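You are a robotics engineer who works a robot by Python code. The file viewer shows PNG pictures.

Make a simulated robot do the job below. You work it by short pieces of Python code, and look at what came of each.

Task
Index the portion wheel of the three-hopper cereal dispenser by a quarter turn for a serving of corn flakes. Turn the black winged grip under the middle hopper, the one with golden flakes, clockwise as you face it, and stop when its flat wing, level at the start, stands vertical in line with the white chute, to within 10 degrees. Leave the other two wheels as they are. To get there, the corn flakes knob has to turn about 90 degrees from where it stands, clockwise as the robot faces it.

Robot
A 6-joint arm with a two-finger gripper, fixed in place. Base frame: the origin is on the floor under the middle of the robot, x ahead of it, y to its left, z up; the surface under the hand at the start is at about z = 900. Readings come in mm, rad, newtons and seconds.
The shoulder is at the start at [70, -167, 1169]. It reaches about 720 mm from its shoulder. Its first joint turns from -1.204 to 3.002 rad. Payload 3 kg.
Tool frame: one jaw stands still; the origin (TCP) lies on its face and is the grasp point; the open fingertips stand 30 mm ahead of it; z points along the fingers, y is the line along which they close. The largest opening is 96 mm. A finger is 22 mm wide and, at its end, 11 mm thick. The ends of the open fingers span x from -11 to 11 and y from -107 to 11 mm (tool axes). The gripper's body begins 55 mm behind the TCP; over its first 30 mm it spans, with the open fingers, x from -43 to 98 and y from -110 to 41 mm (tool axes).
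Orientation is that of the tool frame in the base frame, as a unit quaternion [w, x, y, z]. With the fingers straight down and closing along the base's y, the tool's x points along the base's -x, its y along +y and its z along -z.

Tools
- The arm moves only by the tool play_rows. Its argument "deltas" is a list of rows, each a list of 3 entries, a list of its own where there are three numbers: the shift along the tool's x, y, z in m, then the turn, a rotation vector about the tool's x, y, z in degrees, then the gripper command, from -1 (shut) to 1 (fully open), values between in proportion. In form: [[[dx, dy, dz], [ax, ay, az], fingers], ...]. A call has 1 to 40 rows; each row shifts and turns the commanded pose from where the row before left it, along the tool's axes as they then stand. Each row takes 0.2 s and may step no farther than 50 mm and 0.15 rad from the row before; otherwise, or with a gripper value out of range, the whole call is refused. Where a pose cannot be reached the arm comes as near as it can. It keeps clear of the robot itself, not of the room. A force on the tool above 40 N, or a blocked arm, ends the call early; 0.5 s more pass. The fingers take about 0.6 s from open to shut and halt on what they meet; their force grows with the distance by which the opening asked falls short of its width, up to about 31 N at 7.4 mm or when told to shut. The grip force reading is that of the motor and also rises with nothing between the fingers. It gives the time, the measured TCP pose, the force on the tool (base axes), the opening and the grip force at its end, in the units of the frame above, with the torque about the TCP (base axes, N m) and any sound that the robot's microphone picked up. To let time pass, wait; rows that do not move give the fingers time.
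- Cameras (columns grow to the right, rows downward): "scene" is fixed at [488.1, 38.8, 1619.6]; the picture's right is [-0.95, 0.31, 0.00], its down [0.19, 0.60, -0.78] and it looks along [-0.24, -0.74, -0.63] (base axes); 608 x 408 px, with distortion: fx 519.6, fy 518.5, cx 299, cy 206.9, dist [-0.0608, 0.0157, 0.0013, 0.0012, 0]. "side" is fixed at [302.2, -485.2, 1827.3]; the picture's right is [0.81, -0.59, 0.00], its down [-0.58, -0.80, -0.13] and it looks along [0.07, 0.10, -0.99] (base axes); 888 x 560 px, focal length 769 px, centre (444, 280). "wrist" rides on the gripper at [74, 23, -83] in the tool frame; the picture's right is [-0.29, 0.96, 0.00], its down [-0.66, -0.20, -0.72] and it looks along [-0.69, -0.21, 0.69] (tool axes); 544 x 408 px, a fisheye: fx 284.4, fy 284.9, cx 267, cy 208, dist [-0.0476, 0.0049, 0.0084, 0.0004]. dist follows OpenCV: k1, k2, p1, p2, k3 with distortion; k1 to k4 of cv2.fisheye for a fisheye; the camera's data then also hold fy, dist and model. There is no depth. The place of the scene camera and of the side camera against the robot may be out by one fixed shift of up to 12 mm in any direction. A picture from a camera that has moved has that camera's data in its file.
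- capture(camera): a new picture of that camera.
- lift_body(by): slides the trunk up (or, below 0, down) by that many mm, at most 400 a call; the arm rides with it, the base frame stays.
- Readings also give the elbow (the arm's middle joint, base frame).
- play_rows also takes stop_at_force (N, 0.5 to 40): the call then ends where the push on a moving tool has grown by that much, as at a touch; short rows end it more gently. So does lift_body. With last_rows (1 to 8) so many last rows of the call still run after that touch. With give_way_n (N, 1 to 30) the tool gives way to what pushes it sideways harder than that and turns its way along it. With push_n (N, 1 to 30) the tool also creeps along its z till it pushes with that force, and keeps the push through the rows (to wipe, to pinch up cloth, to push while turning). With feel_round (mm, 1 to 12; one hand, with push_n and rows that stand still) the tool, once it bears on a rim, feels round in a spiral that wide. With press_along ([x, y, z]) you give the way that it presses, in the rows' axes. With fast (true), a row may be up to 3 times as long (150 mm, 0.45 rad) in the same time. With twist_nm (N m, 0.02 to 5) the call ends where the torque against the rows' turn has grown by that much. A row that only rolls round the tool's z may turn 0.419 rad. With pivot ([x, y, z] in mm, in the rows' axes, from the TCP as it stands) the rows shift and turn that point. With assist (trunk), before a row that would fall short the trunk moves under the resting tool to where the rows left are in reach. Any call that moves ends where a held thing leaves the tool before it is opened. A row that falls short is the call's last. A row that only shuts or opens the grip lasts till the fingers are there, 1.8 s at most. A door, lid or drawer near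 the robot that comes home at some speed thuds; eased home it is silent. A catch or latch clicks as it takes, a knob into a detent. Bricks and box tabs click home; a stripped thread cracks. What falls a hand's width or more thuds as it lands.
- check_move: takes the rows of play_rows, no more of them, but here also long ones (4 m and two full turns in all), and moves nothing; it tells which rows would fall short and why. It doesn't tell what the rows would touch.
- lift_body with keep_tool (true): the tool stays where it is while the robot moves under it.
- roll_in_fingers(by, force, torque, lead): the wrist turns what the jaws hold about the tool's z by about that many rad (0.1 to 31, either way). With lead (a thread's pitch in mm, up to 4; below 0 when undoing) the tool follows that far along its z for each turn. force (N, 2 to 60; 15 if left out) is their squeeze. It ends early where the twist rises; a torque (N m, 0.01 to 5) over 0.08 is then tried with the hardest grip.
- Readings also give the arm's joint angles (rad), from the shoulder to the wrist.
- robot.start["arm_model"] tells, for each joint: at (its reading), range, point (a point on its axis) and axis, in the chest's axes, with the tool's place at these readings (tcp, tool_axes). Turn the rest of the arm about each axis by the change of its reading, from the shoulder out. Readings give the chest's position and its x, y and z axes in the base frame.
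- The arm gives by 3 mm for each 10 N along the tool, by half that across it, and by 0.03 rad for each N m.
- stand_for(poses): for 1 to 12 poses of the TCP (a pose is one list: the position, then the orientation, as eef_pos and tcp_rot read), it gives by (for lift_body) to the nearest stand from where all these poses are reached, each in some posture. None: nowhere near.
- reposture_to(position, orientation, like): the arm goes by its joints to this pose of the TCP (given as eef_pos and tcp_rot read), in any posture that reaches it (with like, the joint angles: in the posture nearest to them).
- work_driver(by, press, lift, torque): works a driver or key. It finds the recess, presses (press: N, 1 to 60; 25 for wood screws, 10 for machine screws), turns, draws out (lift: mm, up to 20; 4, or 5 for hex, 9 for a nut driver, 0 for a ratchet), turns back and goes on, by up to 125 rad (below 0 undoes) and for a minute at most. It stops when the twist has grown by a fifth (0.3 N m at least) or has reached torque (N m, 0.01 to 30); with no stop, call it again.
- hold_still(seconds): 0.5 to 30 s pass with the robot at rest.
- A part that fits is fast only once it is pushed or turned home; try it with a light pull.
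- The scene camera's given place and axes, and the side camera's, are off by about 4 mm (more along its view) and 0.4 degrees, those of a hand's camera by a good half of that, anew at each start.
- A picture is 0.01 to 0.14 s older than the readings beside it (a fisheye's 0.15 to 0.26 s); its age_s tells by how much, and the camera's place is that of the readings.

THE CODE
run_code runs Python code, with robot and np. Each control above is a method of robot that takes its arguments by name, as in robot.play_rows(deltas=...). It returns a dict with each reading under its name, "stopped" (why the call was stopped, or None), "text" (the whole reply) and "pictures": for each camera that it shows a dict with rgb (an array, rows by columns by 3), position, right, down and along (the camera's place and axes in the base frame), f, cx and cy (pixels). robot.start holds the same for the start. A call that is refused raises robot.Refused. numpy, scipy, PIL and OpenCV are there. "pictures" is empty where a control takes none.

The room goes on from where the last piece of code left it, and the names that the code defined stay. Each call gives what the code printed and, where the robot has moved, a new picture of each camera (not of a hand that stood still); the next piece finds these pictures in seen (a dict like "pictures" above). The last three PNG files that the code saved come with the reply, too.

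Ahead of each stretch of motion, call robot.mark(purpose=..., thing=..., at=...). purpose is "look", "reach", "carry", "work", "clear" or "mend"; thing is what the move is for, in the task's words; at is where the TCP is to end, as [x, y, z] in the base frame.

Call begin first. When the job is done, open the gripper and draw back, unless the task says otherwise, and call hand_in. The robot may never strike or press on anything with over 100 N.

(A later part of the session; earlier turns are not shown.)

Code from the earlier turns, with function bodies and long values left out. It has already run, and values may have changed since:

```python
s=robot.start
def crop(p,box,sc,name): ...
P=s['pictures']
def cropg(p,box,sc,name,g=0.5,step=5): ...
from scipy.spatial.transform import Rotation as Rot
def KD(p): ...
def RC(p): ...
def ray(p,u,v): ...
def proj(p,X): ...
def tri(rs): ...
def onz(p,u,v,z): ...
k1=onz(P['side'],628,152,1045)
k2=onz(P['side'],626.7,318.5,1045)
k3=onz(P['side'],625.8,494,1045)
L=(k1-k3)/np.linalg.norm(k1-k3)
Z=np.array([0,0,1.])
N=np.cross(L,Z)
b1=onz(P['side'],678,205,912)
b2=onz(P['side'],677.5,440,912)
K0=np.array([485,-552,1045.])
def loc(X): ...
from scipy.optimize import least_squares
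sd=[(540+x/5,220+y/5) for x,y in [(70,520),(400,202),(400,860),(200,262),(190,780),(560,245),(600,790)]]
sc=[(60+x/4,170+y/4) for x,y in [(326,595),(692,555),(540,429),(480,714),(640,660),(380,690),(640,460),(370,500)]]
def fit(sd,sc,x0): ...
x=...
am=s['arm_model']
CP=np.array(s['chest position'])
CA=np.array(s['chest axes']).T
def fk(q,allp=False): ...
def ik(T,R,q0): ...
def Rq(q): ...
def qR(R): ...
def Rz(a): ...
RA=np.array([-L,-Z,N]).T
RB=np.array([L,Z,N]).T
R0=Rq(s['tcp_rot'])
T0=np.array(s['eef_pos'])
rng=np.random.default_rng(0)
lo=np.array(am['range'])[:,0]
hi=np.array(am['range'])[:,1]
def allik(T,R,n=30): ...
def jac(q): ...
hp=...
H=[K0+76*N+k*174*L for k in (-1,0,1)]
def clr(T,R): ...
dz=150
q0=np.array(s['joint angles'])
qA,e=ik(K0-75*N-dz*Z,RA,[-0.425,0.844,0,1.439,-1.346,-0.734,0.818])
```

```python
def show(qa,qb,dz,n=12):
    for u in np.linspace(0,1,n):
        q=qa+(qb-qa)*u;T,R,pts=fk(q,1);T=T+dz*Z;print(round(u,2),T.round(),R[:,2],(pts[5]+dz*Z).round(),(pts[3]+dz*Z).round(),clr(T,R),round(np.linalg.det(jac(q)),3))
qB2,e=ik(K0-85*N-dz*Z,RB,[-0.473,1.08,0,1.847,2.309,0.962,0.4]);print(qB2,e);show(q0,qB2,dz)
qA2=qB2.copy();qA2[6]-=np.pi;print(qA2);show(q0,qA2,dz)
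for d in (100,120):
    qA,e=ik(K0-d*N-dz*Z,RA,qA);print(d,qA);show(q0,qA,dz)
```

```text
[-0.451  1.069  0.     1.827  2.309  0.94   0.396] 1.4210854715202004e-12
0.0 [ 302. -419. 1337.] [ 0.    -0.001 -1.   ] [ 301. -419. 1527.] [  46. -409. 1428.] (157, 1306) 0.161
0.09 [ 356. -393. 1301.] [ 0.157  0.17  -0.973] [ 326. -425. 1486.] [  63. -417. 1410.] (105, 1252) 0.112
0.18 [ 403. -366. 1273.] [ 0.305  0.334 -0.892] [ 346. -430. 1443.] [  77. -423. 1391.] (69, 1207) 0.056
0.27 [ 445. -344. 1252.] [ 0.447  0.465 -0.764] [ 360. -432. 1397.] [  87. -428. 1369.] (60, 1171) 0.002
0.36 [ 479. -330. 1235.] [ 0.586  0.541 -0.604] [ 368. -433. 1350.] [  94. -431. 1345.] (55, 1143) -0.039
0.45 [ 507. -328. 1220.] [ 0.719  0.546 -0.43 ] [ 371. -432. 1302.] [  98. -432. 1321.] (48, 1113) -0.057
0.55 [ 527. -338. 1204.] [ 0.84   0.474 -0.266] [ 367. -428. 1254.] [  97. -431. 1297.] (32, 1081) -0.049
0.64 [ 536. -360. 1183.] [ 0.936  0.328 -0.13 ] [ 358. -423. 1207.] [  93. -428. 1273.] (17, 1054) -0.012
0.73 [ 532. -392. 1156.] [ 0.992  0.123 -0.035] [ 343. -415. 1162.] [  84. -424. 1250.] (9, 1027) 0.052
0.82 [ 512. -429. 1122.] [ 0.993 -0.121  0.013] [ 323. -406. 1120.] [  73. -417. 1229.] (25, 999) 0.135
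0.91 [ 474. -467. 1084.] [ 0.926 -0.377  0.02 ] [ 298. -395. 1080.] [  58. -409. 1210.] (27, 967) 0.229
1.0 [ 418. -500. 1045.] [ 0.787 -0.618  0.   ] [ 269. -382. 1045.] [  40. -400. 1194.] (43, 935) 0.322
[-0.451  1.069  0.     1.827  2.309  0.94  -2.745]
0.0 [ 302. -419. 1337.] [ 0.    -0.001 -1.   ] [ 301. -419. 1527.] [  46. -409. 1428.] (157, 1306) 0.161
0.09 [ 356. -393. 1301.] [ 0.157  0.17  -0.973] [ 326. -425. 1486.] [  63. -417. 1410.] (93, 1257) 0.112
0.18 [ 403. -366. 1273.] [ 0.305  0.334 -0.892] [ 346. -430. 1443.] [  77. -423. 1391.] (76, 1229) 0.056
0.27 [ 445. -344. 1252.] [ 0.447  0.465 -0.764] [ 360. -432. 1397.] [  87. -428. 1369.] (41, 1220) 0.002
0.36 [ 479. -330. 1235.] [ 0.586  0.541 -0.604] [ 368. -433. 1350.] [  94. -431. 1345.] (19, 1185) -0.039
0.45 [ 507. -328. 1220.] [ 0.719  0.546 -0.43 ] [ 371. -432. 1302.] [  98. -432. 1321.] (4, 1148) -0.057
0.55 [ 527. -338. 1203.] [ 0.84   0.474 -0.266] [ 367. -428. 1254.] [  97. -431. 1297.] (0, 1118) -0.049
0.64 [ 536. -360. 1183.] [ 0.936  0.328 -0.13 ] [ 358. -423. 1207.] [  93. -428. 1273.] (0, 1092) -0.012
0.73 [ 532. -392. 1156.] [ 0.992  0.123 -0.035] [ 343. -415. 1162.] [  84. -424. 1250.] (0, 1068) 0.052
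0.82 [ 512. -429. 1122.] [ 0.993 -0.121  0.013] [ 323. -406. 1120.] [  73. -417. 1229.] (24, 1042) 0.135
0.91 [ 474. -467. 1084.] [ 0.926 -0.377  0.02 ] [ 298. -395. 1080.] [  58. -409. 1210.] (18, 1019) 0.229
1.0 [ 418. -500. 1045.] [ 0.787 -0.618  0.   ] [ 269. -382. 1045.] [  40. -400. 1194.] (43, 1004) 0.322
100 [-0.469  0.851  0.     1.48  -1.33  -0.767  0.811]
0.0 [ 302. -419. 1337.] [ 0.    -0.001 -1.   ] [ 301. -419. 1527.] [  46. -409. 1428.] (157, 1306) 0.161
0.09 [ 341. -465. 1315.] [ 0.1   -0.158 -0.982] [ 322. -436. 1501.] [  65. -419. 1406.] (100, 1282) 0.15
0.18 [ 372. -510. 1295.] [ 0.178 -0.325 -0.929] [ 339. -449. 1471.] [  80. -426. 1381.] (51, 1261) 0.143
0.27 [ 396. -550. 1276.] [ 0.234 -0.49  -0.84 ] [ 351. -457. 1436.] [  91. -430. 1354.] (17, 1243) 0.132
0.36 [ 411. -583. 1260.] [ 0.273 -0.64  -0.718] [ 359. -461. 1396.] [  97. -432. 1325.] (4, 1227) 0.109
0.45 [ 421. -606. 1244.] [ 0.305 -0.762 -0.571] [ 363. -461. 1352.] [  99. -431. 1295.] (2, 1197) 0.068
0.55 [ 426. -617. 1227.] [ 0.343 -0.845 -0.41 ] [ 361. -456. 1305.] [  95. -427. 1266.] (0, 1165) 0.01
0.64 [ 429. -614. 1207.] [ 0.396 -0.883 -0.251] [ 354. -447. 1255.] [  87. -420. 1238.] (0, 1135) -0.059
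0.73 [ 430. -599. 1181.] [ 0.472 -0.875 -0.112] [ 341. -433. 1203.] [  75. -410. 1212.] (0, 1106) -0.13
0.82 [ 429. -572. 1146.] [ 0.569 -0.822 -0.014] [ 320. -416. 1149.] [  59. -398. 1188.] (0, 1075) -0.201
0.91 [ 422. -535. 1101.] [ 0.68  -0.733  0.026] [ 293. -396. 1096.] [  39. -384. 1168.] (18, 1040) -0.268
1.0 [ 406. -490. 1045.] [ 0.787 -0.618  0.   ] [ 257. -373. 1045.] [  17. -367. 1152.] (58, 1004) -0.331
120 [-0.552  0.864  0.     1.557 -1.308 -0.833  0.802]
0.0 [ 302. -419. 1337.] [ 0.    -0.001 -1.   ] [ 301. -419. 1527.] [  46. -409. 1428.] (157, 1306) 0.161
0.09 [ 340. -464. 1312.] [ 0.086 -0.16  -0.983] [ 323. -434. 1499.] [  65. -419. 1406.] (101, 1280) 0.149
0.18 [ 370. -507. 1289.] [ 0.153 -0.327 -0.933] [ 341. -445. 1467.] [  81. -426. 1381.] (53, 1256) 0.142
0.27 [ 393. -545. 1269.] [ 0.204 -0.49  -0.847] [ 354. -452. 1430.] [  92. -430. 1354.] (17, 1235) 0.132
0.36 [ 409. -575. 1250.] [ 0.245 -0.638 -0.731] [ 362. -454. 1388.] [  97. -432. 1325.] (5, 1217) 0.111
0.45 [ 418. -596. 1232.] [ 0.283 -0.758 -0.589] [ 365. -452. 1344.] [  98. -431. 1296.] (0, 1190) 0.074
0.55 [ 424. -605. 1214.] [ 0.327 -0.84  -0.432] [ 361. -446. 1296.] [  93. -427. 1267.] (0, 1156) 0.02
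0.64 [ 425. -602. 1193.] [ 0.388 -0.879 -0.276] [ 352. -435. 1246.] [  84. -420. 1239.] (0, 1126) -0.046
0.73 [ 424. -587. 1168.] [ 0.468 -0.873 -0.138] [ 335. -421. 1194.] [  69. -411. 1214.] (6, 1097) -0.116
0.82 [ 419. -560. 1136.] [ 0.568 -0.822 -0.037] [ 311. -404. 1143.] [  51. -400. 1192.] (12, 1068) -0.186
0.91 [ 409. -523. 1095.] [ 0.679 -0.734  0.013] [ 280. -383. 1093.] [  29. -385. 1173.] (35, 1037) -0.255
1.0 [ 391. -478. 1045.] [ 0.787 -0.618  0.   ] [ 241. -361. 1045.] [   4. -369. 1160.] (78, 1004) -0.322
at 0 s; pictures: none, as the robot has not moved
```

```python
from scipy.optimize import minimize
dz=130
q=q0.copy()
for z in (0,30,60,90,130):
    q,e=ik(T0-z*Z,R0,q);print('keep',z,q,round(e,1),round(np.linalg.det(jac(q)),3))
qP,e=ik(K0-75*N-dz*Z,RA,qA);print(qP,e)
hp=np.array([[x,y,z] for x in (-11,11) for y in (-107,11) for z in (30,-10,-50)]+[[x,y,z] for x in (-43,28,98) for y in (-110,-35,41) for z in (-55,-110)])
def clrf(T,R):
    W=T+hp@R.T
    return min(np.hypot(np.maximum(np.linalg.norm(W[:,:2]-h[:2],axis=1)-40,0),np.maximum(W[:,2]-1260,0)).min()-48 for h in H)
idx=[0,1,3,4,5,6]
def cost(x,v=False):
    qv=np.zeros(7);qv[idx]=x
    qs=[q0+(qv-q0)*u for u in np.linspace(0,1,13)]+[qv+(qP-qv)*u for u in np.linspace(0,1,5)[1:]]
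    F=[fk(q) for q in qs];Ts=np.array([f[0]+dz*Z for f in F])
    ln=np.linalg.norm(np.diff(Ts,axis=0),axis=1).sum();rot=sum(Rot.from_matrix(F[i][1].T@F[i+1][1]).magnitude() for i in range(len(F)-1))
    c=np.array([clrf(T,f[1]) for T,f in zip(Ts[:13],F)]);dt=np.linalg.det(jac(qv))
    jl=np.linalg.norm(qv-q0)+np.linalg.norm(qP-qv)
    if v: print(ln,rot,jl,c.round(),dt)
    return ln+100*rot+40*jl+(np.maximum(55-c,0)**2).sum()+1e5*max(dt+0.2,0)**2
r=minimize(cost,qP[idx]+np.array([0,-.2,0,0,0,-.2]),method='BFGS',options={'maxiter':40})
cost(r.x,True);qv=np.zeros(7);qv[idx]=r.x;print(qv);show(q0,qv,dz);show(qv,qP,dz,6)
```

```text
keep 0 [ 0.485  1.959  0.     1.863  2.08  -1.928  0.287] 0.0 0.145
keep 30 [ 0.625  1.658  0.     1.915  1.9   -2.15   0.411] 5.7 0.0
keep 60 [ 0.523  1.651  0.     1.919  1.867 -2.096  0.402] 14.9 0.0
keep 90 [ 0.415  1.642  0.     1.923  1.829 -2.033  0.392] 23.2 0.0
keep 130 [ 0.266  1.627  0.     1.928  1.77  -1.935  0.379] 31.7 0.0
[-0.408  0.899  0.     1.458 -1.254 -0.723  0.766] 1.1368683772161603e-13
400.7897415056384 2.4614413329498954 4.290957424429773 [157. 128. 104.  84.  70.  60.  55.  54.  55.  57.  59.  66.  76.] -0.1983256117400271
[-0.003  0.759  0.     2.039 -0.187 -1.678  0.561]
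0.0 [ 302. -419. 1317.] [ 0.    -0.001 -1.   ] [ 301. -419. 1507.] [  46. -409. 1408.] (151, 1286) 0.161
0.09 [ 324. -440. 1291.] [ 0.029 -0.089 -0.996] [ 319. -423. 1481.] [  62. -419. 1384.] (125, 1260) 0.122
0.18 [ 346. -458. 1267.] [ 0.064 -0.174 -0.983] [ 334. -424. 1453.] [  76. -427. 1357.] (100, 1235) 0.087
0.27 [ 366. -471. 1243.] [ 0.103 -0.255 -0.961] [ 346. -423. 1426.] [  89. -431. 1330.] (80, 1210) 0.058
0.36 [ 383. -481. 1220.] [ 0.147 -0.331 -0.932] [ 355. -418. 1397.] [  99. -432. 1301.] (65, 1187) 0.032
0.45 [ 397. -487. 1199.] [ 0.191 -0.402 -0.895] [ 361. -410. 1369.] [ 106. -429. 1271.] (54, 1165) 0.007
0.55 [ 409. -490. 1180.] [ 0.234 -0.47  -0.851] [ 364. -400. 1341.] [ 111. -424. 1241.] (51, 1146) -0.02
0.64 [ 416. -489. 1162.] [ 0.273 -0.534 -0.8  ] [ 364. -388. 1314.] [ 113. -415. 1212.] (54, 1129) -0.049
0.73 [ 419. -487. 1147.] [ 0.306 -0.595 -0.743] [ 361. -374. 1289.] [ 113. -403. 1184.] (57, 1115) -0.083
0.82 [ 418. -482. 1135.] [ 0.33  -0.654 -0.68 ] [ 356. -357. 1264.] [ 110. -388. 1157.] (58, 1100) -0.12
0.91 [ 413. -475. 1125.] [ 0.343 -0.712 -0.613] [ 348. -339. 1242.] [ 104. -370. 1131.] (65, 1079) -0.159
1.0 [ 404. -466. 1118.] [ 0.343 -0.768 -0.541] [ 339. -320. 1221.] [  97. -350. 1109.] (76, 1062) -0.198
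0.0 [ 404. -466. 1118.] [ 0.343 -0.768 -0.541] [ 339. -320. 1221.] [  97. -350. 1109.] (76, 1062) -0.198
0.2 [ 406. -496. 1123.] [ 0.366 -0.864 -0.344] [ 337. -332. 1188.] [  82. -355. 1112.] (52, 1049) -0.244
0.4 [ 412. -514. 1125.] [ 0.428 -0.891 -0.15 ] [ 330. -344. 1154.] [  68. -360. 1117.] (37, 1041) -0.278
0.6 [ 420. -518. 1117.] [ 0.533 -0.846 -0.002] [ 319. -357. 1118.] [  54. -365. 1123.] (27, 1034) -0.299
0.8 [ 428. -513. 1091.] [ 0.665 -0.745  0.056] [ 301. -372. 1081.] [  42. -370. 1130.] (25, 1020) -0.304
1.0 [ 426. -506. 1045.] [ 0.787 -0.618  0.   ] [ 277. -388. 1045.] [  31. -375. 1138.] (33, 1004) -0.289
at 0 s; pictures: none, as the robot has not moved
```

```python
from PIL import ImageDraw
def over(p,box,sc,segs,name,g=0.6):
    im=cropg(p,box,sc,None,g,step=10);d=ImageDraw.Draw(im)
    for pts,col in segs:
        uv=(proj(p,np.array(pts))-np.array(box[:2])+.5)*sc
        d.line([tuple(x) for x in uv],fill=col)
    if name: im.save(name)
    return im
def tips(T,R,w):
    return [(T+np.array([[-11,y0,30],[11,y0,30],[11,y1,30],[-11,y1,30],[-11,y0,30]])@R.T,'lime') for y0,y1 in ((0,11),(-w,-w-11))]
over(P['scene'],(290,170,380,275),8,tips(T0,R0,95.8),'a.png')
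over(P['side'],(380,320,510,440),7,tips(T0,R0,95.8),'b.png')
over(P['wrist'],(30,110,340,330),3,tips(T0,R0,95.8),'c.png')
Tv,Rv=fk(qv);Tv=Tv+dz*Z
q=qv.copy();rv=Rot.from_matrix(Rv.T@RA).as_rotvec();print(np.degrees(np.linalg.norm(rv)),Rv)
for u in np.linspace(0,1,9):
    T=Tv+(K0-75*N-Tv)*u;R=Rv@Rot.from_rotvec(rv*u).as_matrix();q,e=ik(T-dz*Z,R,q);print(q,round(e,1),round(np.linalg.det(jac(q)),3),clr(T,R))
```

```text
71.3268657026433 [[-0.749  0.567  0.343]
 [ 0.125  0.628 -0.768]
 [-0.651 -0.532 -0.541]]
[-0.003  0.759  0.     2.039 -0.187 -1.678  0.561] 0.0 -0.198 (76, 1062)
[-0.074  0.744  0.     2.005 -0.298 -1.549  0.492] 0.0 -0.221 (70, 1048)
[-0.146  0.744  0.     1.963 -0.399 -1.415  0.45 ] 0.0 -0.237 (65, 1035)
[-0.215  0.755  0.     1.91  -0.501 -1.281  0.435] 0.0 -0.249 (59, 1024)
[-0.278  0.774  0.     1.844 -0.61  -1.149  0.444] 0.0 -0.257 (52, 1016)
[-0.331  0.8    0.     1.764 -0.733 -1.024  0.48 ] 0.0 -0.263 (43, 1010)
[-0.371  0.831  0.     1.672 -0.878 -0.908  0.545] 0.0 -0.269 (37, 1006)
[-0.398  0.864  0.     1.569 -1.05  -0.806  0.64 ] 0.0 -0.277 (34, 1004)
[-0.408  0.899  0.     1.458 -1.254 -0.723  0.766] 0.0 -0.289 (33, 1004)
at 0 s; pictures: a.png, b.png, c.png
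```

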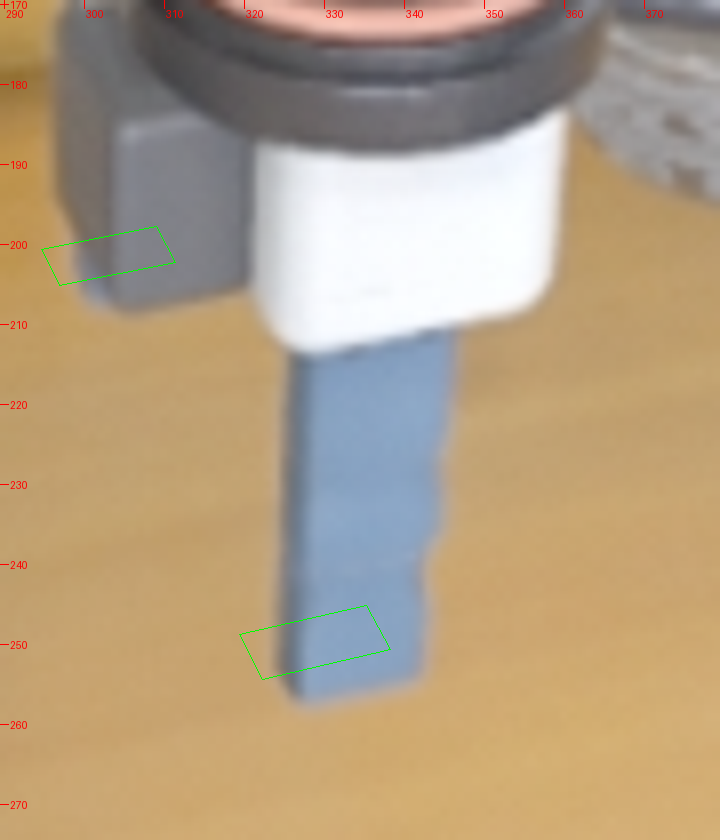

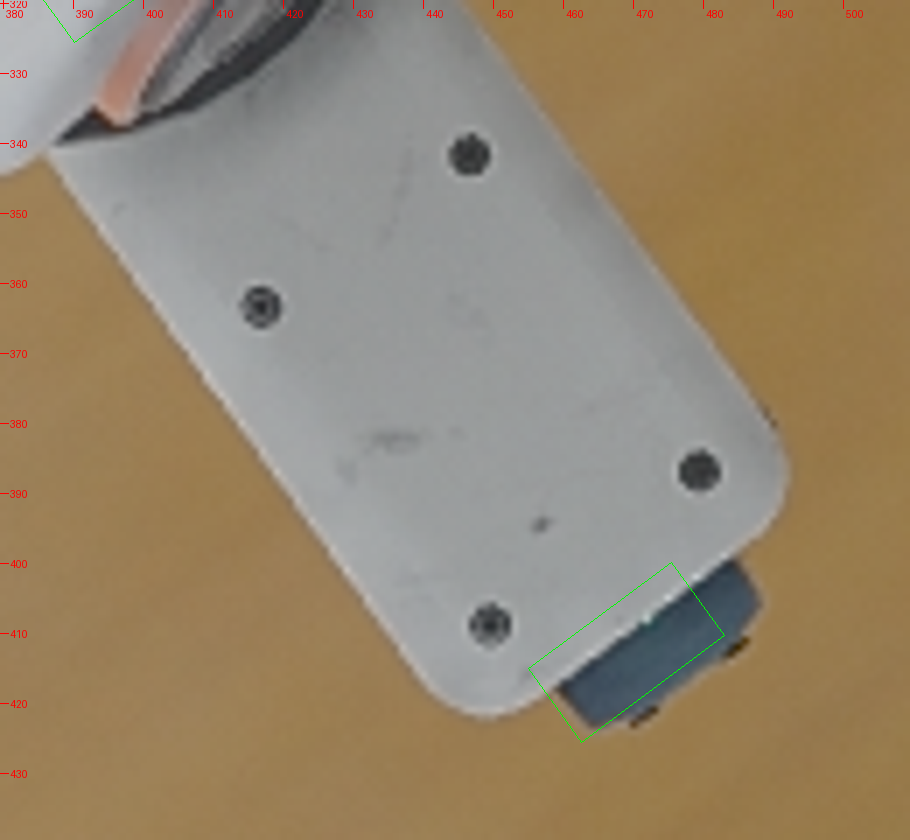

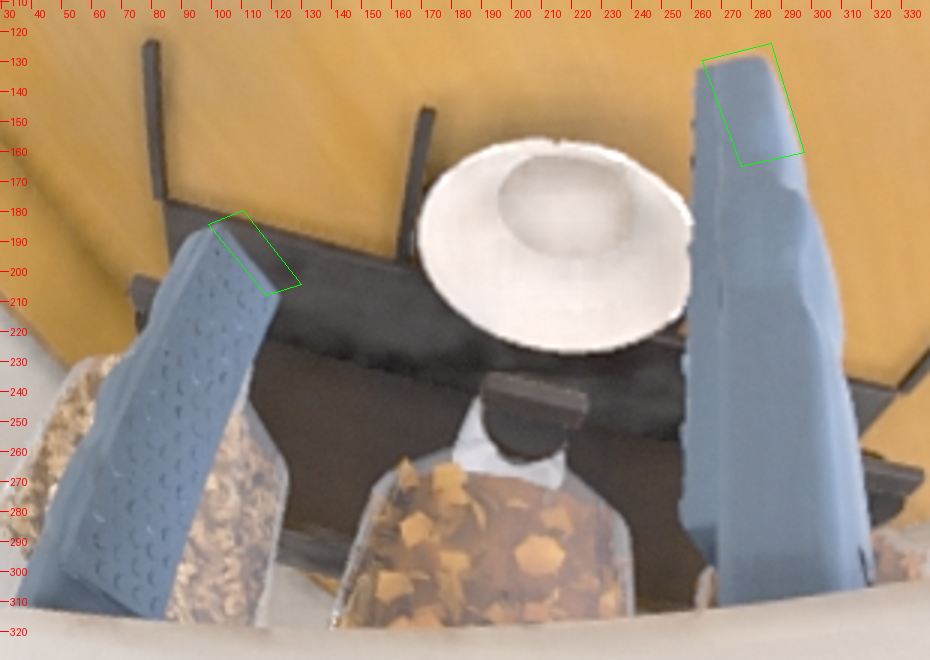

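```python
K1=np.array([481.,-556,1045]); Tpre=K1-72*N-9*Z
fl=lambda a:[float(v) for v in a]
robot.mark(purpose='reach',thing='black winged grip under the middle hopper',at=fl(Tpre))
r=robot.lift_body(by=130);print(r['text'])
r=robot.reposture_to(position=fl(Tv),orientation=fl(qR(Rv)),like=fl(qv));print(r['text'])
```

```text
clock: 2.1
eef_pos: [300.8, -422.2, 1316.0]
tcp_rot: [0.001, 0.0, 1.0, 0.001]
ft_force: [-0.1, -0.1, -0.4]
ft_torque: [0.0, -0.03, 0.02]
gripper_width: 95.8
finger_force: 0.0
joint angles: [0.475, 1.983, 0.0, 1.861, 2.094, -1.913, 0.281]
elbow: [48.3, -404.9, 1407.0]
trunk travel left (down, up): [-876.0, 64.0]
chest position: [0.3, -4.6, 1300.4]
chest axes: [[1.0, 0.0, -0.0001], [0.0, 1.0, 0.003], [0.0001, -0.003, 1.0]]
clock: 5.0
eef_pos: [403.0, -468.9, 1118.4]
tcp_rot: [0.29, 0.204, 0.855, -0.378]
ft_force: [0.1, -1.0, 0.5]
ft_torque: [0.04, 0.03, 0.02]
gripper_width: 95.8
finger_force: 0.2
joint angles: [-0.003, 0.773, 0.0, 2.039, -0.171, -1.682, 0.567]
elbow: [96.6, -349.4, 1112.5]
trunk travel left (down, up): [-876.0, 64.0]
chest position: [0.8, -3.9, 1299.3]
chest axes: [[1.0, 0.0, -0.0001], [0.0, 1.0, 0.0025], [0.0001, -0.0025, 1.0]]
at 5 s; pictures: scene, wrist, side
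```

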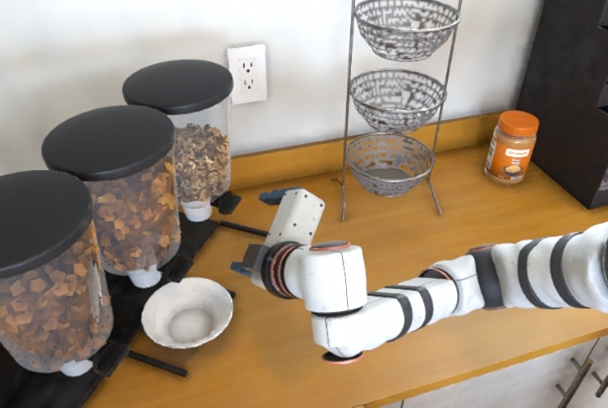

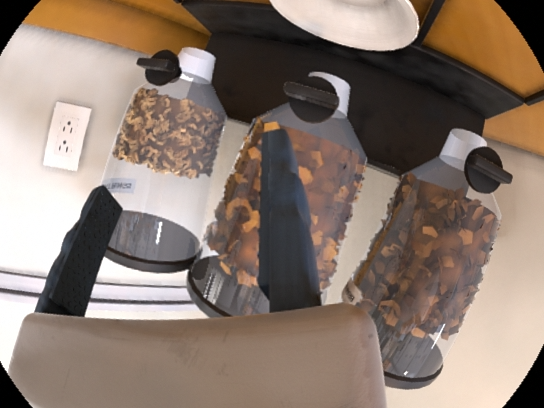

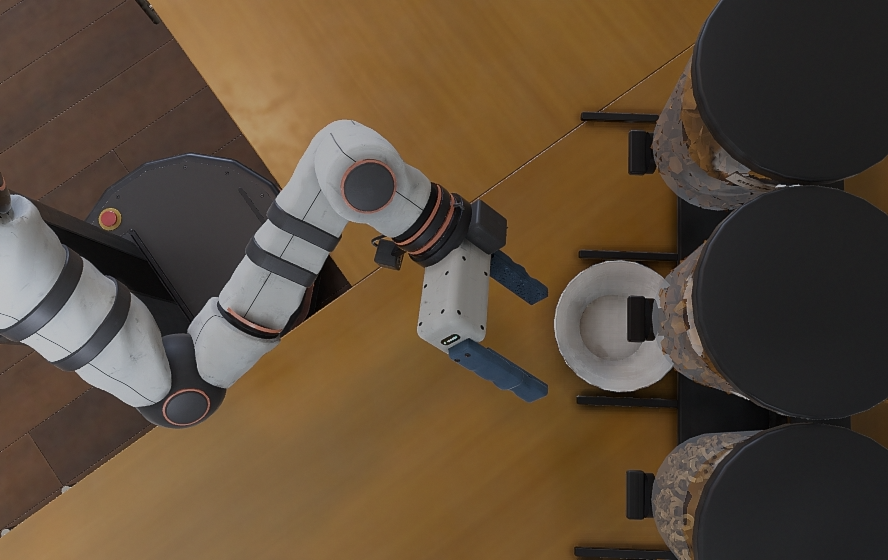

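```python
P1=seen; r1=r
print({k:v for k,v in P1['wrist'].items() if k!='rgb'})
T1=np.array(r['eef_pos']);R1=Rq(r['tcp_rot'])
def knob(K,ang=0,w=46,t=9,d=17,rd=21.5,N=N):
    L=np.cross(Z,N); Rr=Rot.from_rotvec(N*np.radians(ang)).as_matrix(); a=Rr@L;b=Rr@Z
    c=[(-1,-1),(1,-1),(1,1),(-1,1),(-1,-1)]
    sg=[([K+a*i*w/2+b*j*t/2 for i,j in c],'lime')]+[([K+a*i*w/2+b*j*t/2+N*k for k in (0,d)],'yellow') for i,j in c[:4]]
    sg.append(([K+N*d+rd*(L*np.cos(u)+Z*np.sin(u)) for u in np.linspace(0,2*np.pi,40)],'cyan'));return sg
cropg(P1['wrist'],(275,65,355,130),12,'a.png')
over(P1['wrist'],(275,65,355,130),12,knob(K1),'b.png')
over(P1['side'],(470,250,580,420),6,tips(T1,R1,95.8),'c.png')
```

```text
{'position': array([ 332.8, -381.2, 1102.9]), 'right': array([ 0.761,  0.567, -0.316]), 'down': array([0.133, 0.34 , 0.931]), 'along': array([ 0.635, -0.751,  0.183]), 'f': 284.4, 'cx': 267.0, 'cy': 208.0, 'fy': 284.9, 'dist': array([-0.048,  0.005,  0.008,  0.   ]), 'model': 'fisheye', 'age_s': 0.185}
at 5 s; pictures: a.png, b.png, c.png
```

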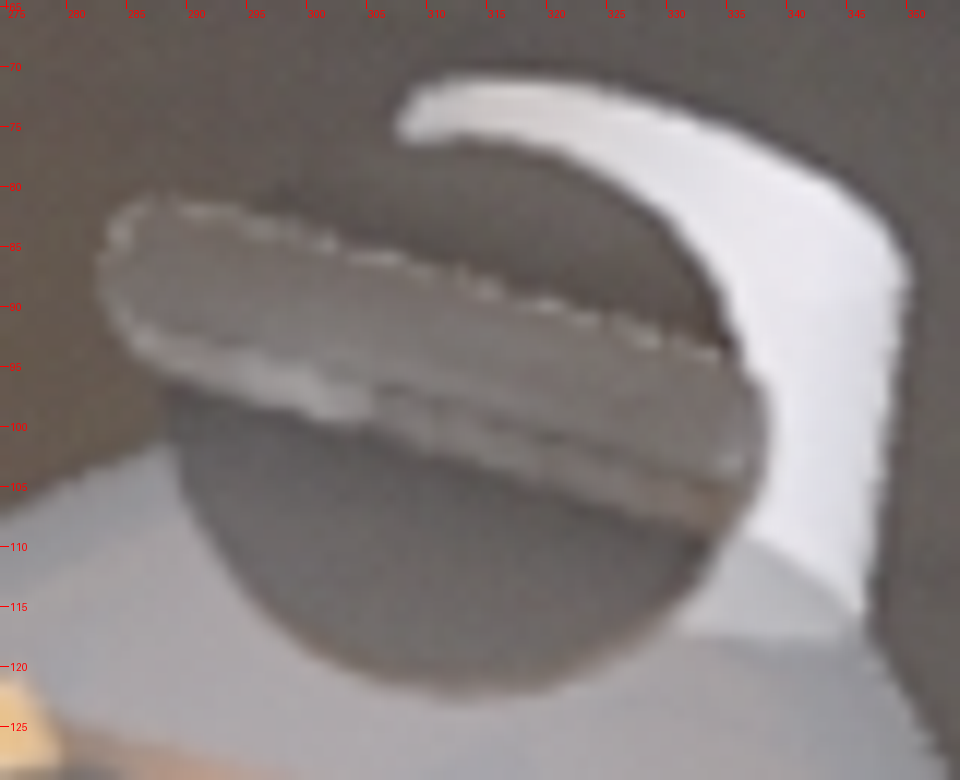

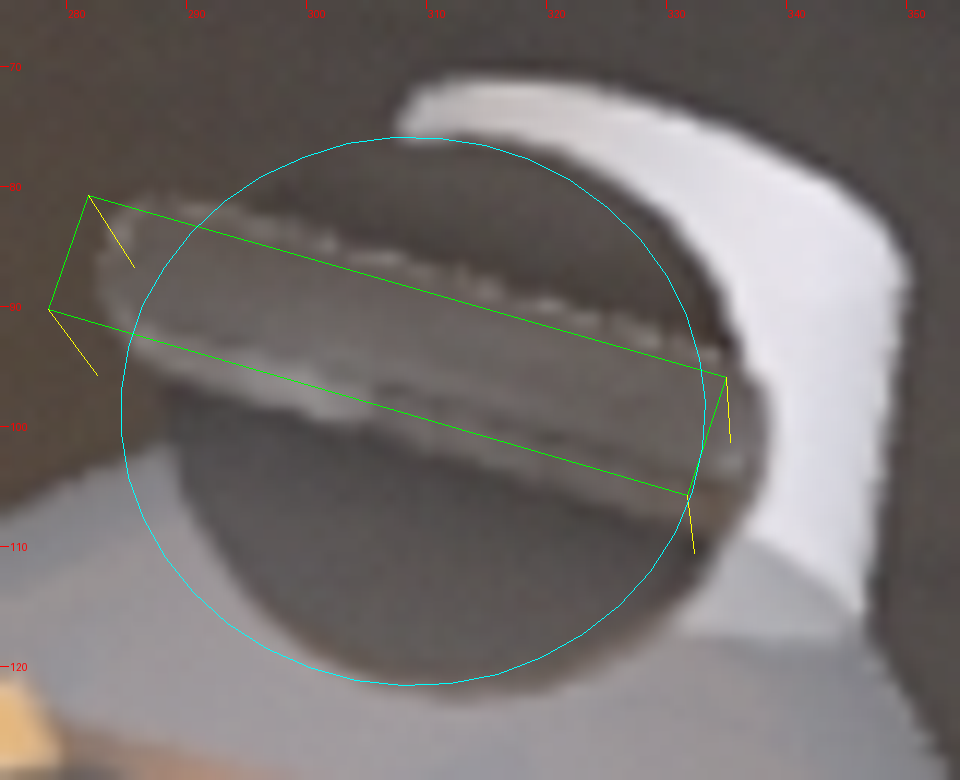

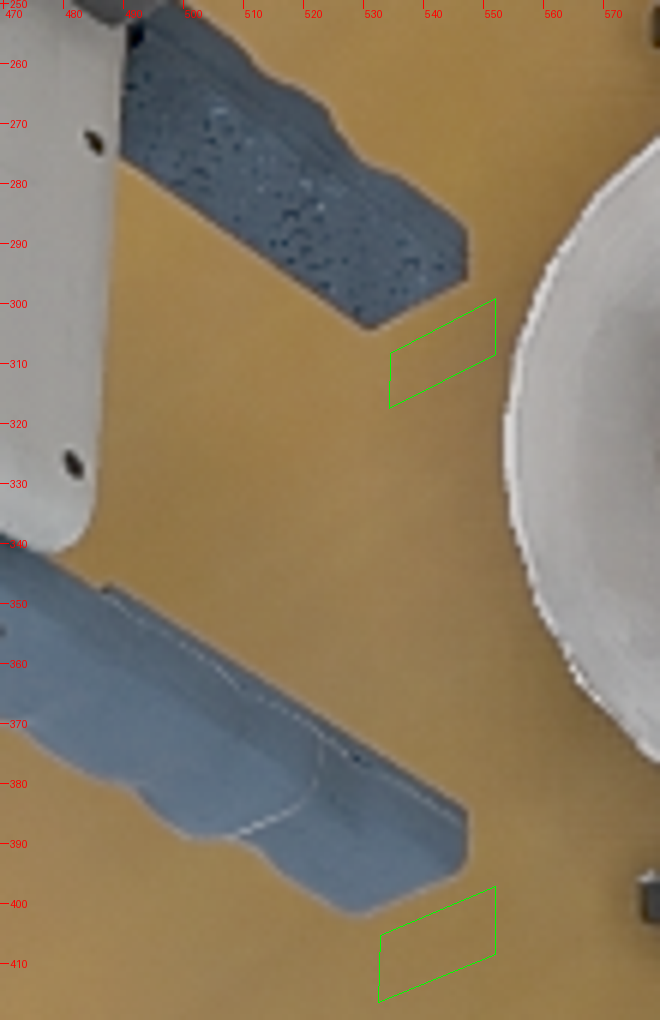

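```python
K2=np.array([482.8,-557.5,1044]); Tpre=K2-58*N-11*Z
def rows_to(Ta,Ra,Tb,Rb,n,ga,gb,ease=True):
    rv=Rot.from_matrix(Ra.T@Rb).as_rotvec();rows=[];Tp,Rp=Ta,Ra
    for i in range(1,n+1):
        u=i/n
        if ease: u=0.35*u+0.65*(3*u*u-2*u**3)
        T=Ta+(Tb-Ta)*u;R=Ra@Rot.from_rotvec(rv*u).as_matrix()
        rows.append([fl(Rp.T@(T-Tp)/1000),fl(np.degrees(Rot.from_matrix(Rp.T@R).as_rotvec())),float(ga+(gb-ga)*u)]);Tp,Rp=T,R
    return rows
gO=2*28/96-1
rows=rows_to(T1,R1,Tpre,RA,12,1,gO)
c=robot.check_move(deltas=rows);print(c['text'])
```

```text
every row is in reach
at 5 s; pictures: scene, wrist, side
```

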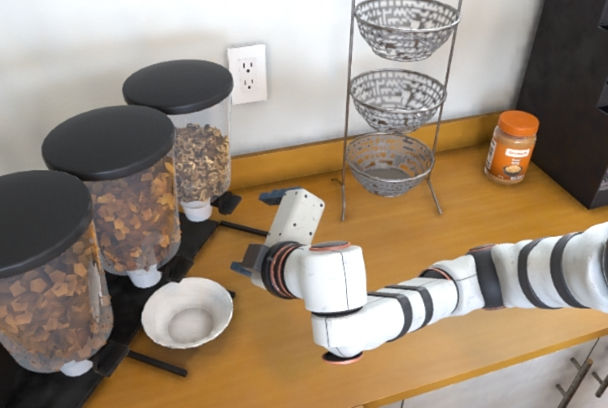

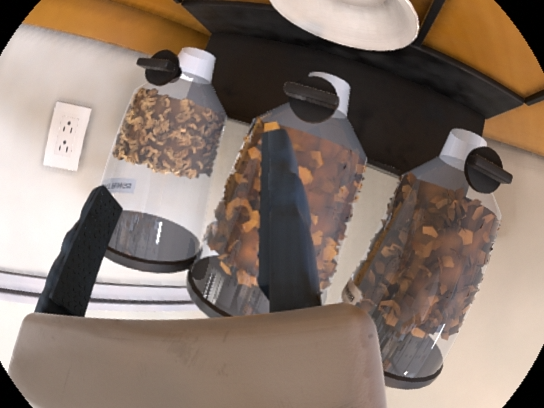

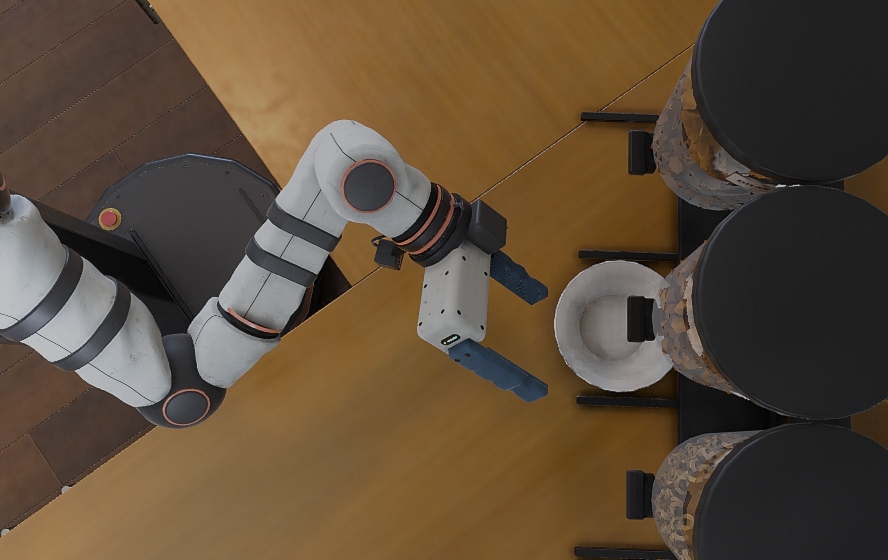

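```python
robot.mark(purpose='reach',thing='black winged grip under the middle hopper',at=fl(Tpre))
r=robot.play_rows(deltas=rows);print(r['text'],Tpre,qR(RA))
```

```text
clock: 8.6
eef_pos: [437.3, -518.5, 1033.9]
tcp_rot: [-0.309, 0.311, -0.634, 0.637]
ft_force: [0.0, 0.4, 0.6]
ft_torque: [0.0, 0.02, 0.01]
gripper_width: 27.8
finger_force: 0.2
joint angles: [-0.307, 0.857, 0.0, 1.328, -1.374, -0.642, 0.84]
elbow: [43.0, -363.2, 1127.1]
joints allow a turn about the tool's z of: [2.094, -3.84]
trunk travel left (down, up): [-876.0, 64.0]
chest position: [0.6, -4.1, 1299.3]
chest axes: [[1.0, 0.0, 0.0], [0.0, 1.0, 0.0027], [0.0, -0.0027, 1.0]] [ 437.179 -521.685 1033.   ] [np.float64(0.3092302362081502), np.float64(-0.3092302362081502), np.float64(0.6359061731219877), np.float64(-0.6359061731219877)]
at 9 s; pictures: scene, wrist, side
```

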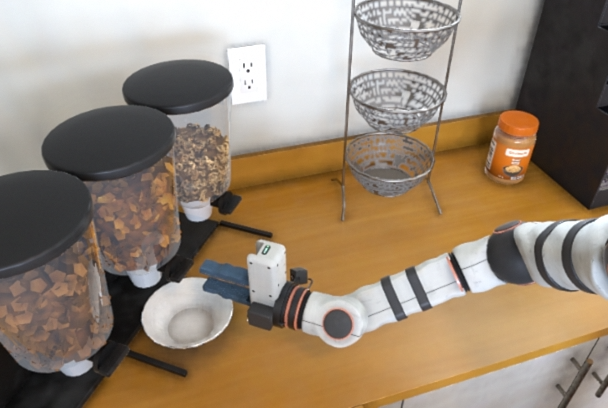

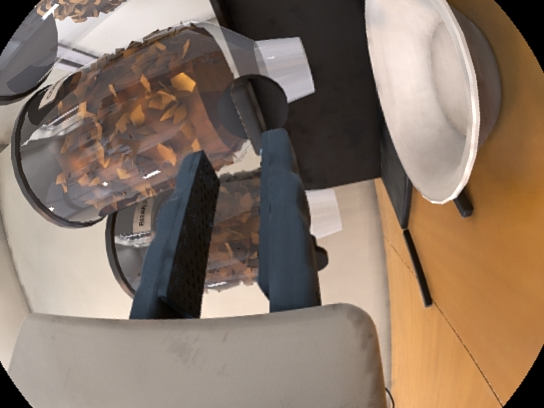

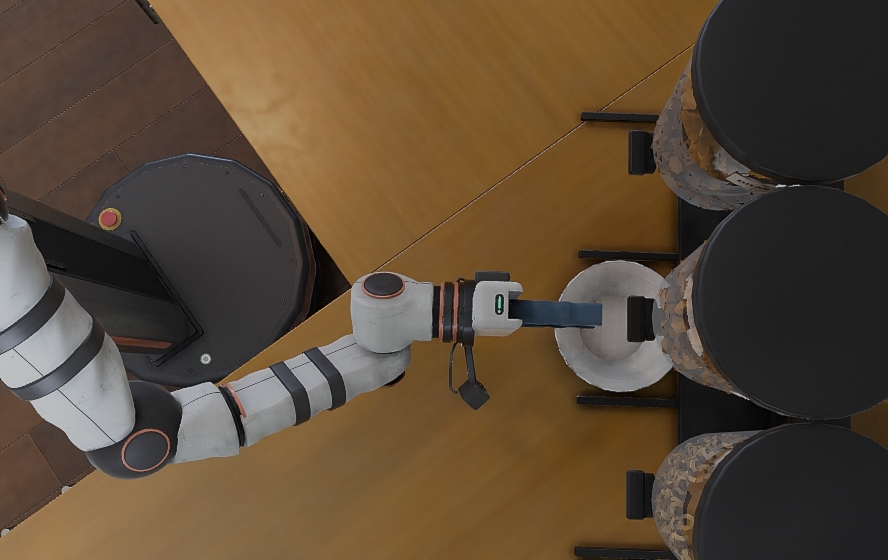

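```python
P2=seen;r2=r;T2=np.array(r['eef_pos']);R2=Rq(r['tcp_rot'])
Tc,Rc=Tv.copy(),Rv.copy()
def track(rows):
    global Tc,Rc
    for d,a,g in rows: Tc=Tc+Rc@np.array(d)*1000;Rc=Rc@Rot.from_rotvec(np.radians(a)).as_matrix()
track(rows);print(Tc,np.degrees(Rot.from_matrix(RA.T@Rc).as_rotvec()),np.degrees(Rot.from_matrix(RA.T@R2).as_rotvec()))
for p,T,R in ((P,T0,R0),(P1,T1,R1),(P2,T2,R2)): print(R.T@(p['wrist']['position']-T),(R.T@RC(p['wrist'])).T.ravel())
sg=knob(K2)+tips(T2,R2,27.8)
over(P2['wrist'],(170,60,310,190),7,sg,'a.png')
over(P2['side'],(570,285,670,350),10,sg,'b.png')
over(P2['scene'],(155,240,235,305),12,sg,'c.png')
```

```text
[ 437.905 -519.124 1033.103] [ 0.207 -0.075 -0.287] [ 0.148 -0.141 -0.252]
[ 75.258  21.32  -84.658] [-0.294  0.956 -0.    -0.659 -0.203 -0.724 -0.692 -0.212  0.69 ]
[ 73.994  23.62  -82.623] [-0.291  0.957 -0.001 -0.661 -0.202 -0.723 -0.692 -0.21   0.691]
[ 74.968  21.319 -82.019] [-0.293  0.956  0.001 -0.659 -0.201 -0.724 -0.692 -0.213  0.689]
at 9 s; pictures: a.png, b.png, c.png
```

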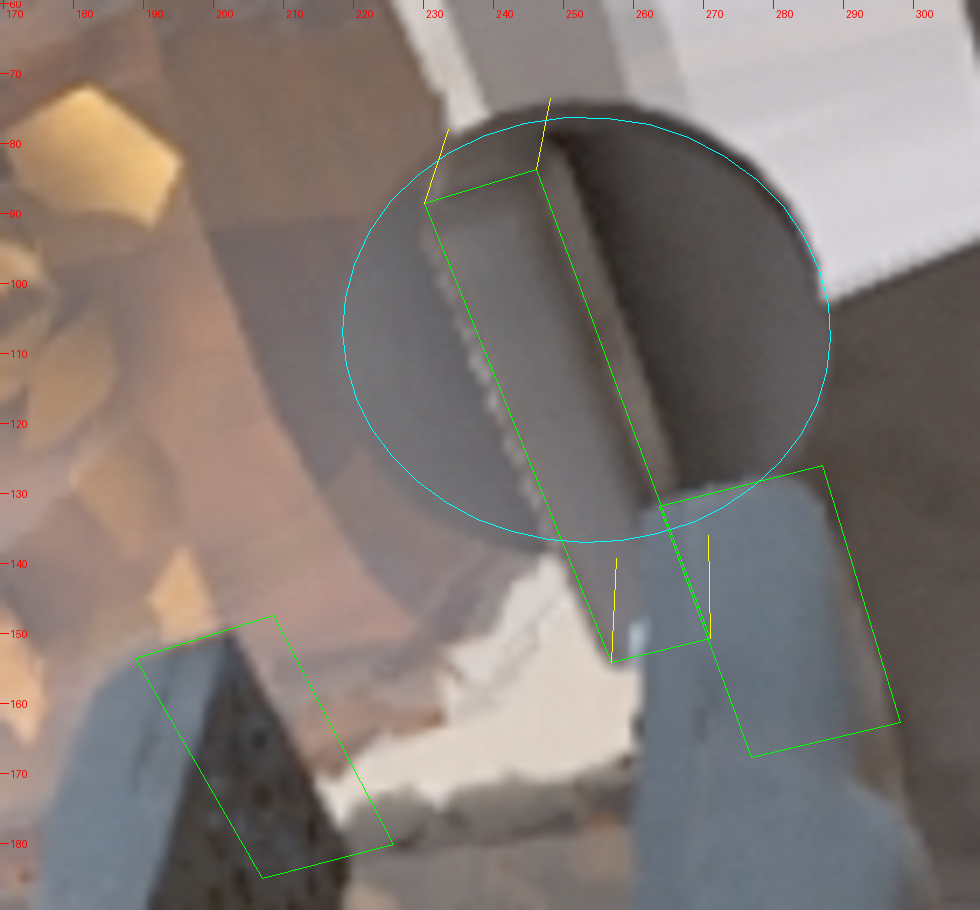

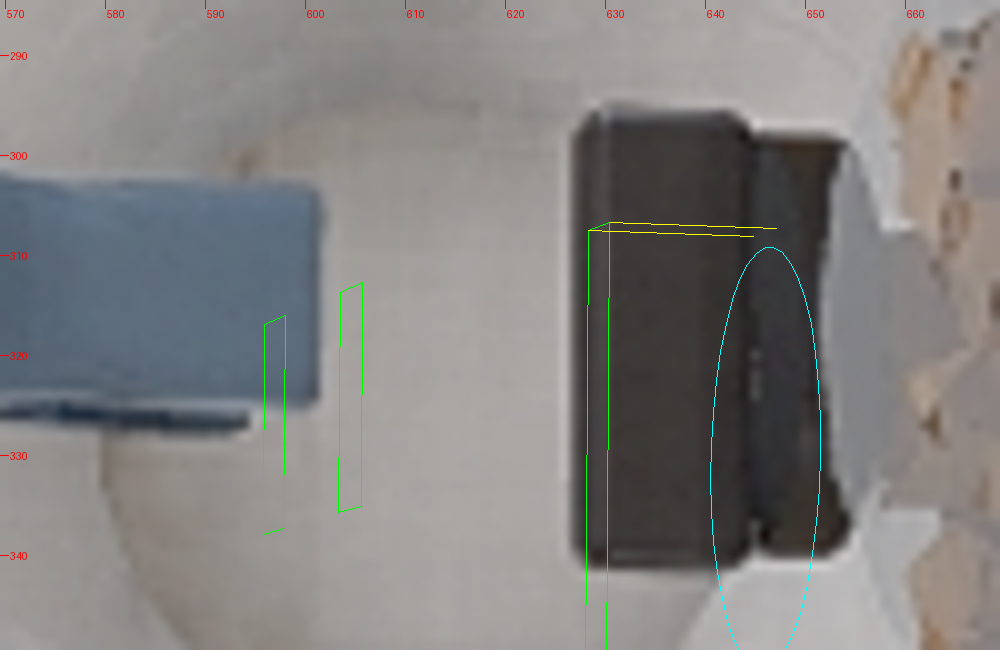

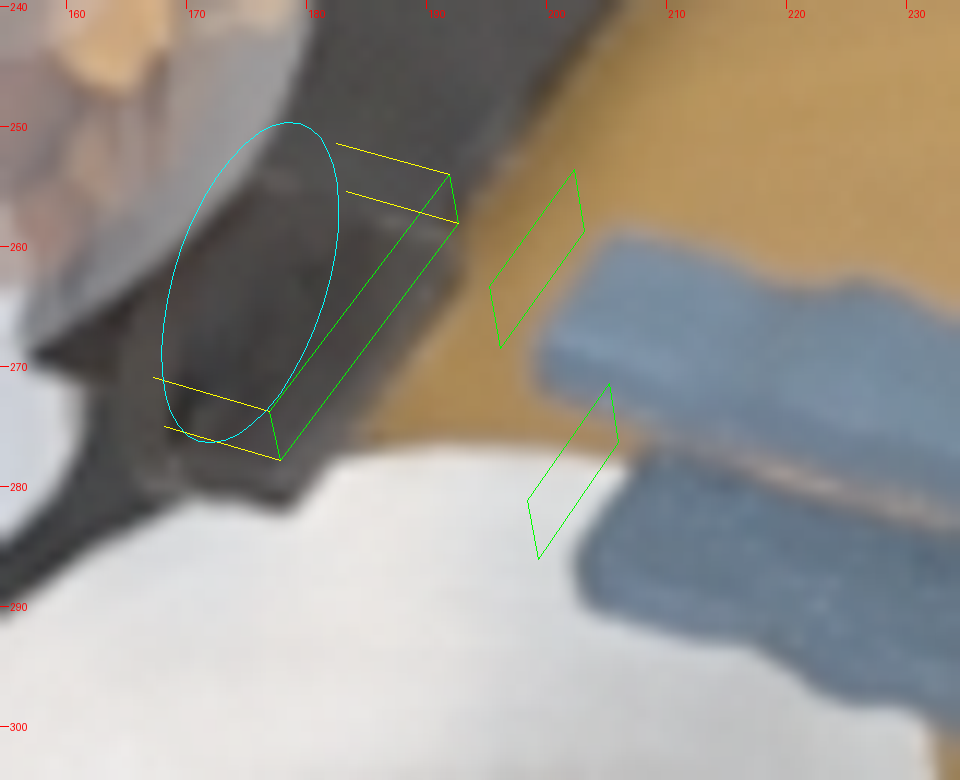

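```python
Tg=Tc+45.5*N-0.7*L+3.2*Z
rows=rows_to(Tc,Rc,Tg,RA,6,gO,gO,ease=False)
robot.mark(purpose='reach',thing='black winged grip under the middle hopper',at=fl(Tg))
r=robot.play_rows(deltas=rows,stop_at_force=5);print(r['text'],Tg);track(rows)
```

```text
clock: 10.9
eef_pos: [473.7, -548.3, 1036.3]
tcp_rot: [0.311, -0.307, 0.637, -0.635]
ft_force: [0.9, -0.7, 0.3]
ft_torque: [-0.01, 0.05, 0.02]
gripper_width: 27.8
finger_force: 0.0
joint angles: [-0.082, 0.824, 0.0, 1.101, -1.555, -0.487, 0.958]
elbow: [84.7, -358.3, 1117.1]
joints allow a turn about the tool's z of: [1.92, -3.84]
trunk travel left (down, up): [-876.0, 64.0]
chest position: [0.9, -4.2, 1299.3]
chest axes: [[1.0, 0.0, -0.0002], [0.0, 1.0, 0.0028], [0.0002, -0.0028, 1.0]] [ 473.262 -547.772 1036.303]
at 11 s; pictures: scene, wrist, side
```

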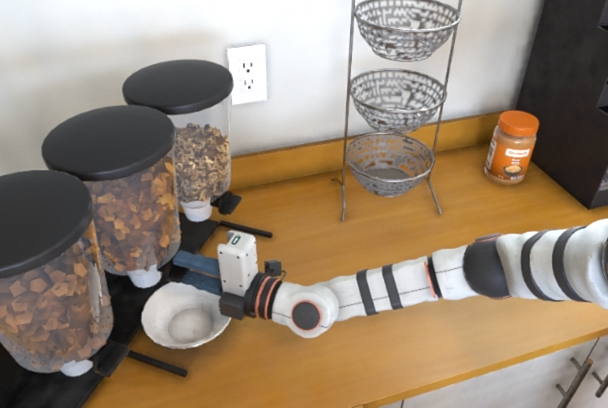

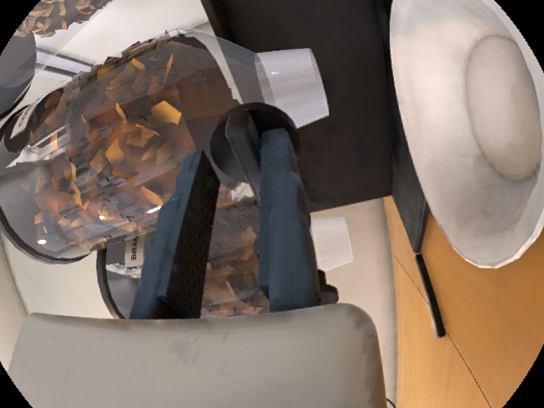

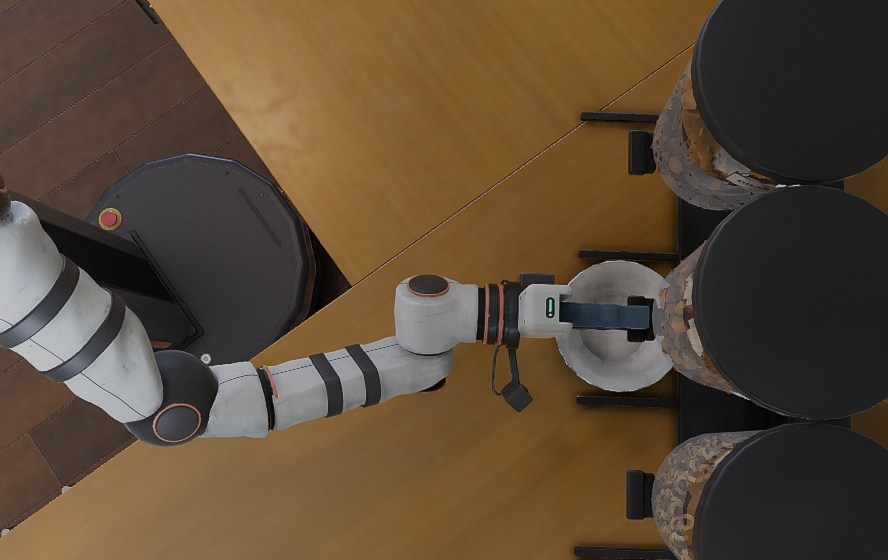

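```python
P3=seen;T3=np.array(r['eef_pos']);R3=Rq(r['tcp_rot'])
K3=K2+2.5*N+1.9*L-1.5*Z
sg=knob(K3)+tips(T3,R3,27.8)
over(P3['wrist'],(180,90,320,220),7,sg,'a.png')
cropg(P3['wrist'],(180,90,320,220),7,'b.png',g=.45,step=10)
cropg(P3['side'],(590,285,670,350),12,'c.png')
```

```text
at 11 s; pictures: a.png, b.png, c.png
```

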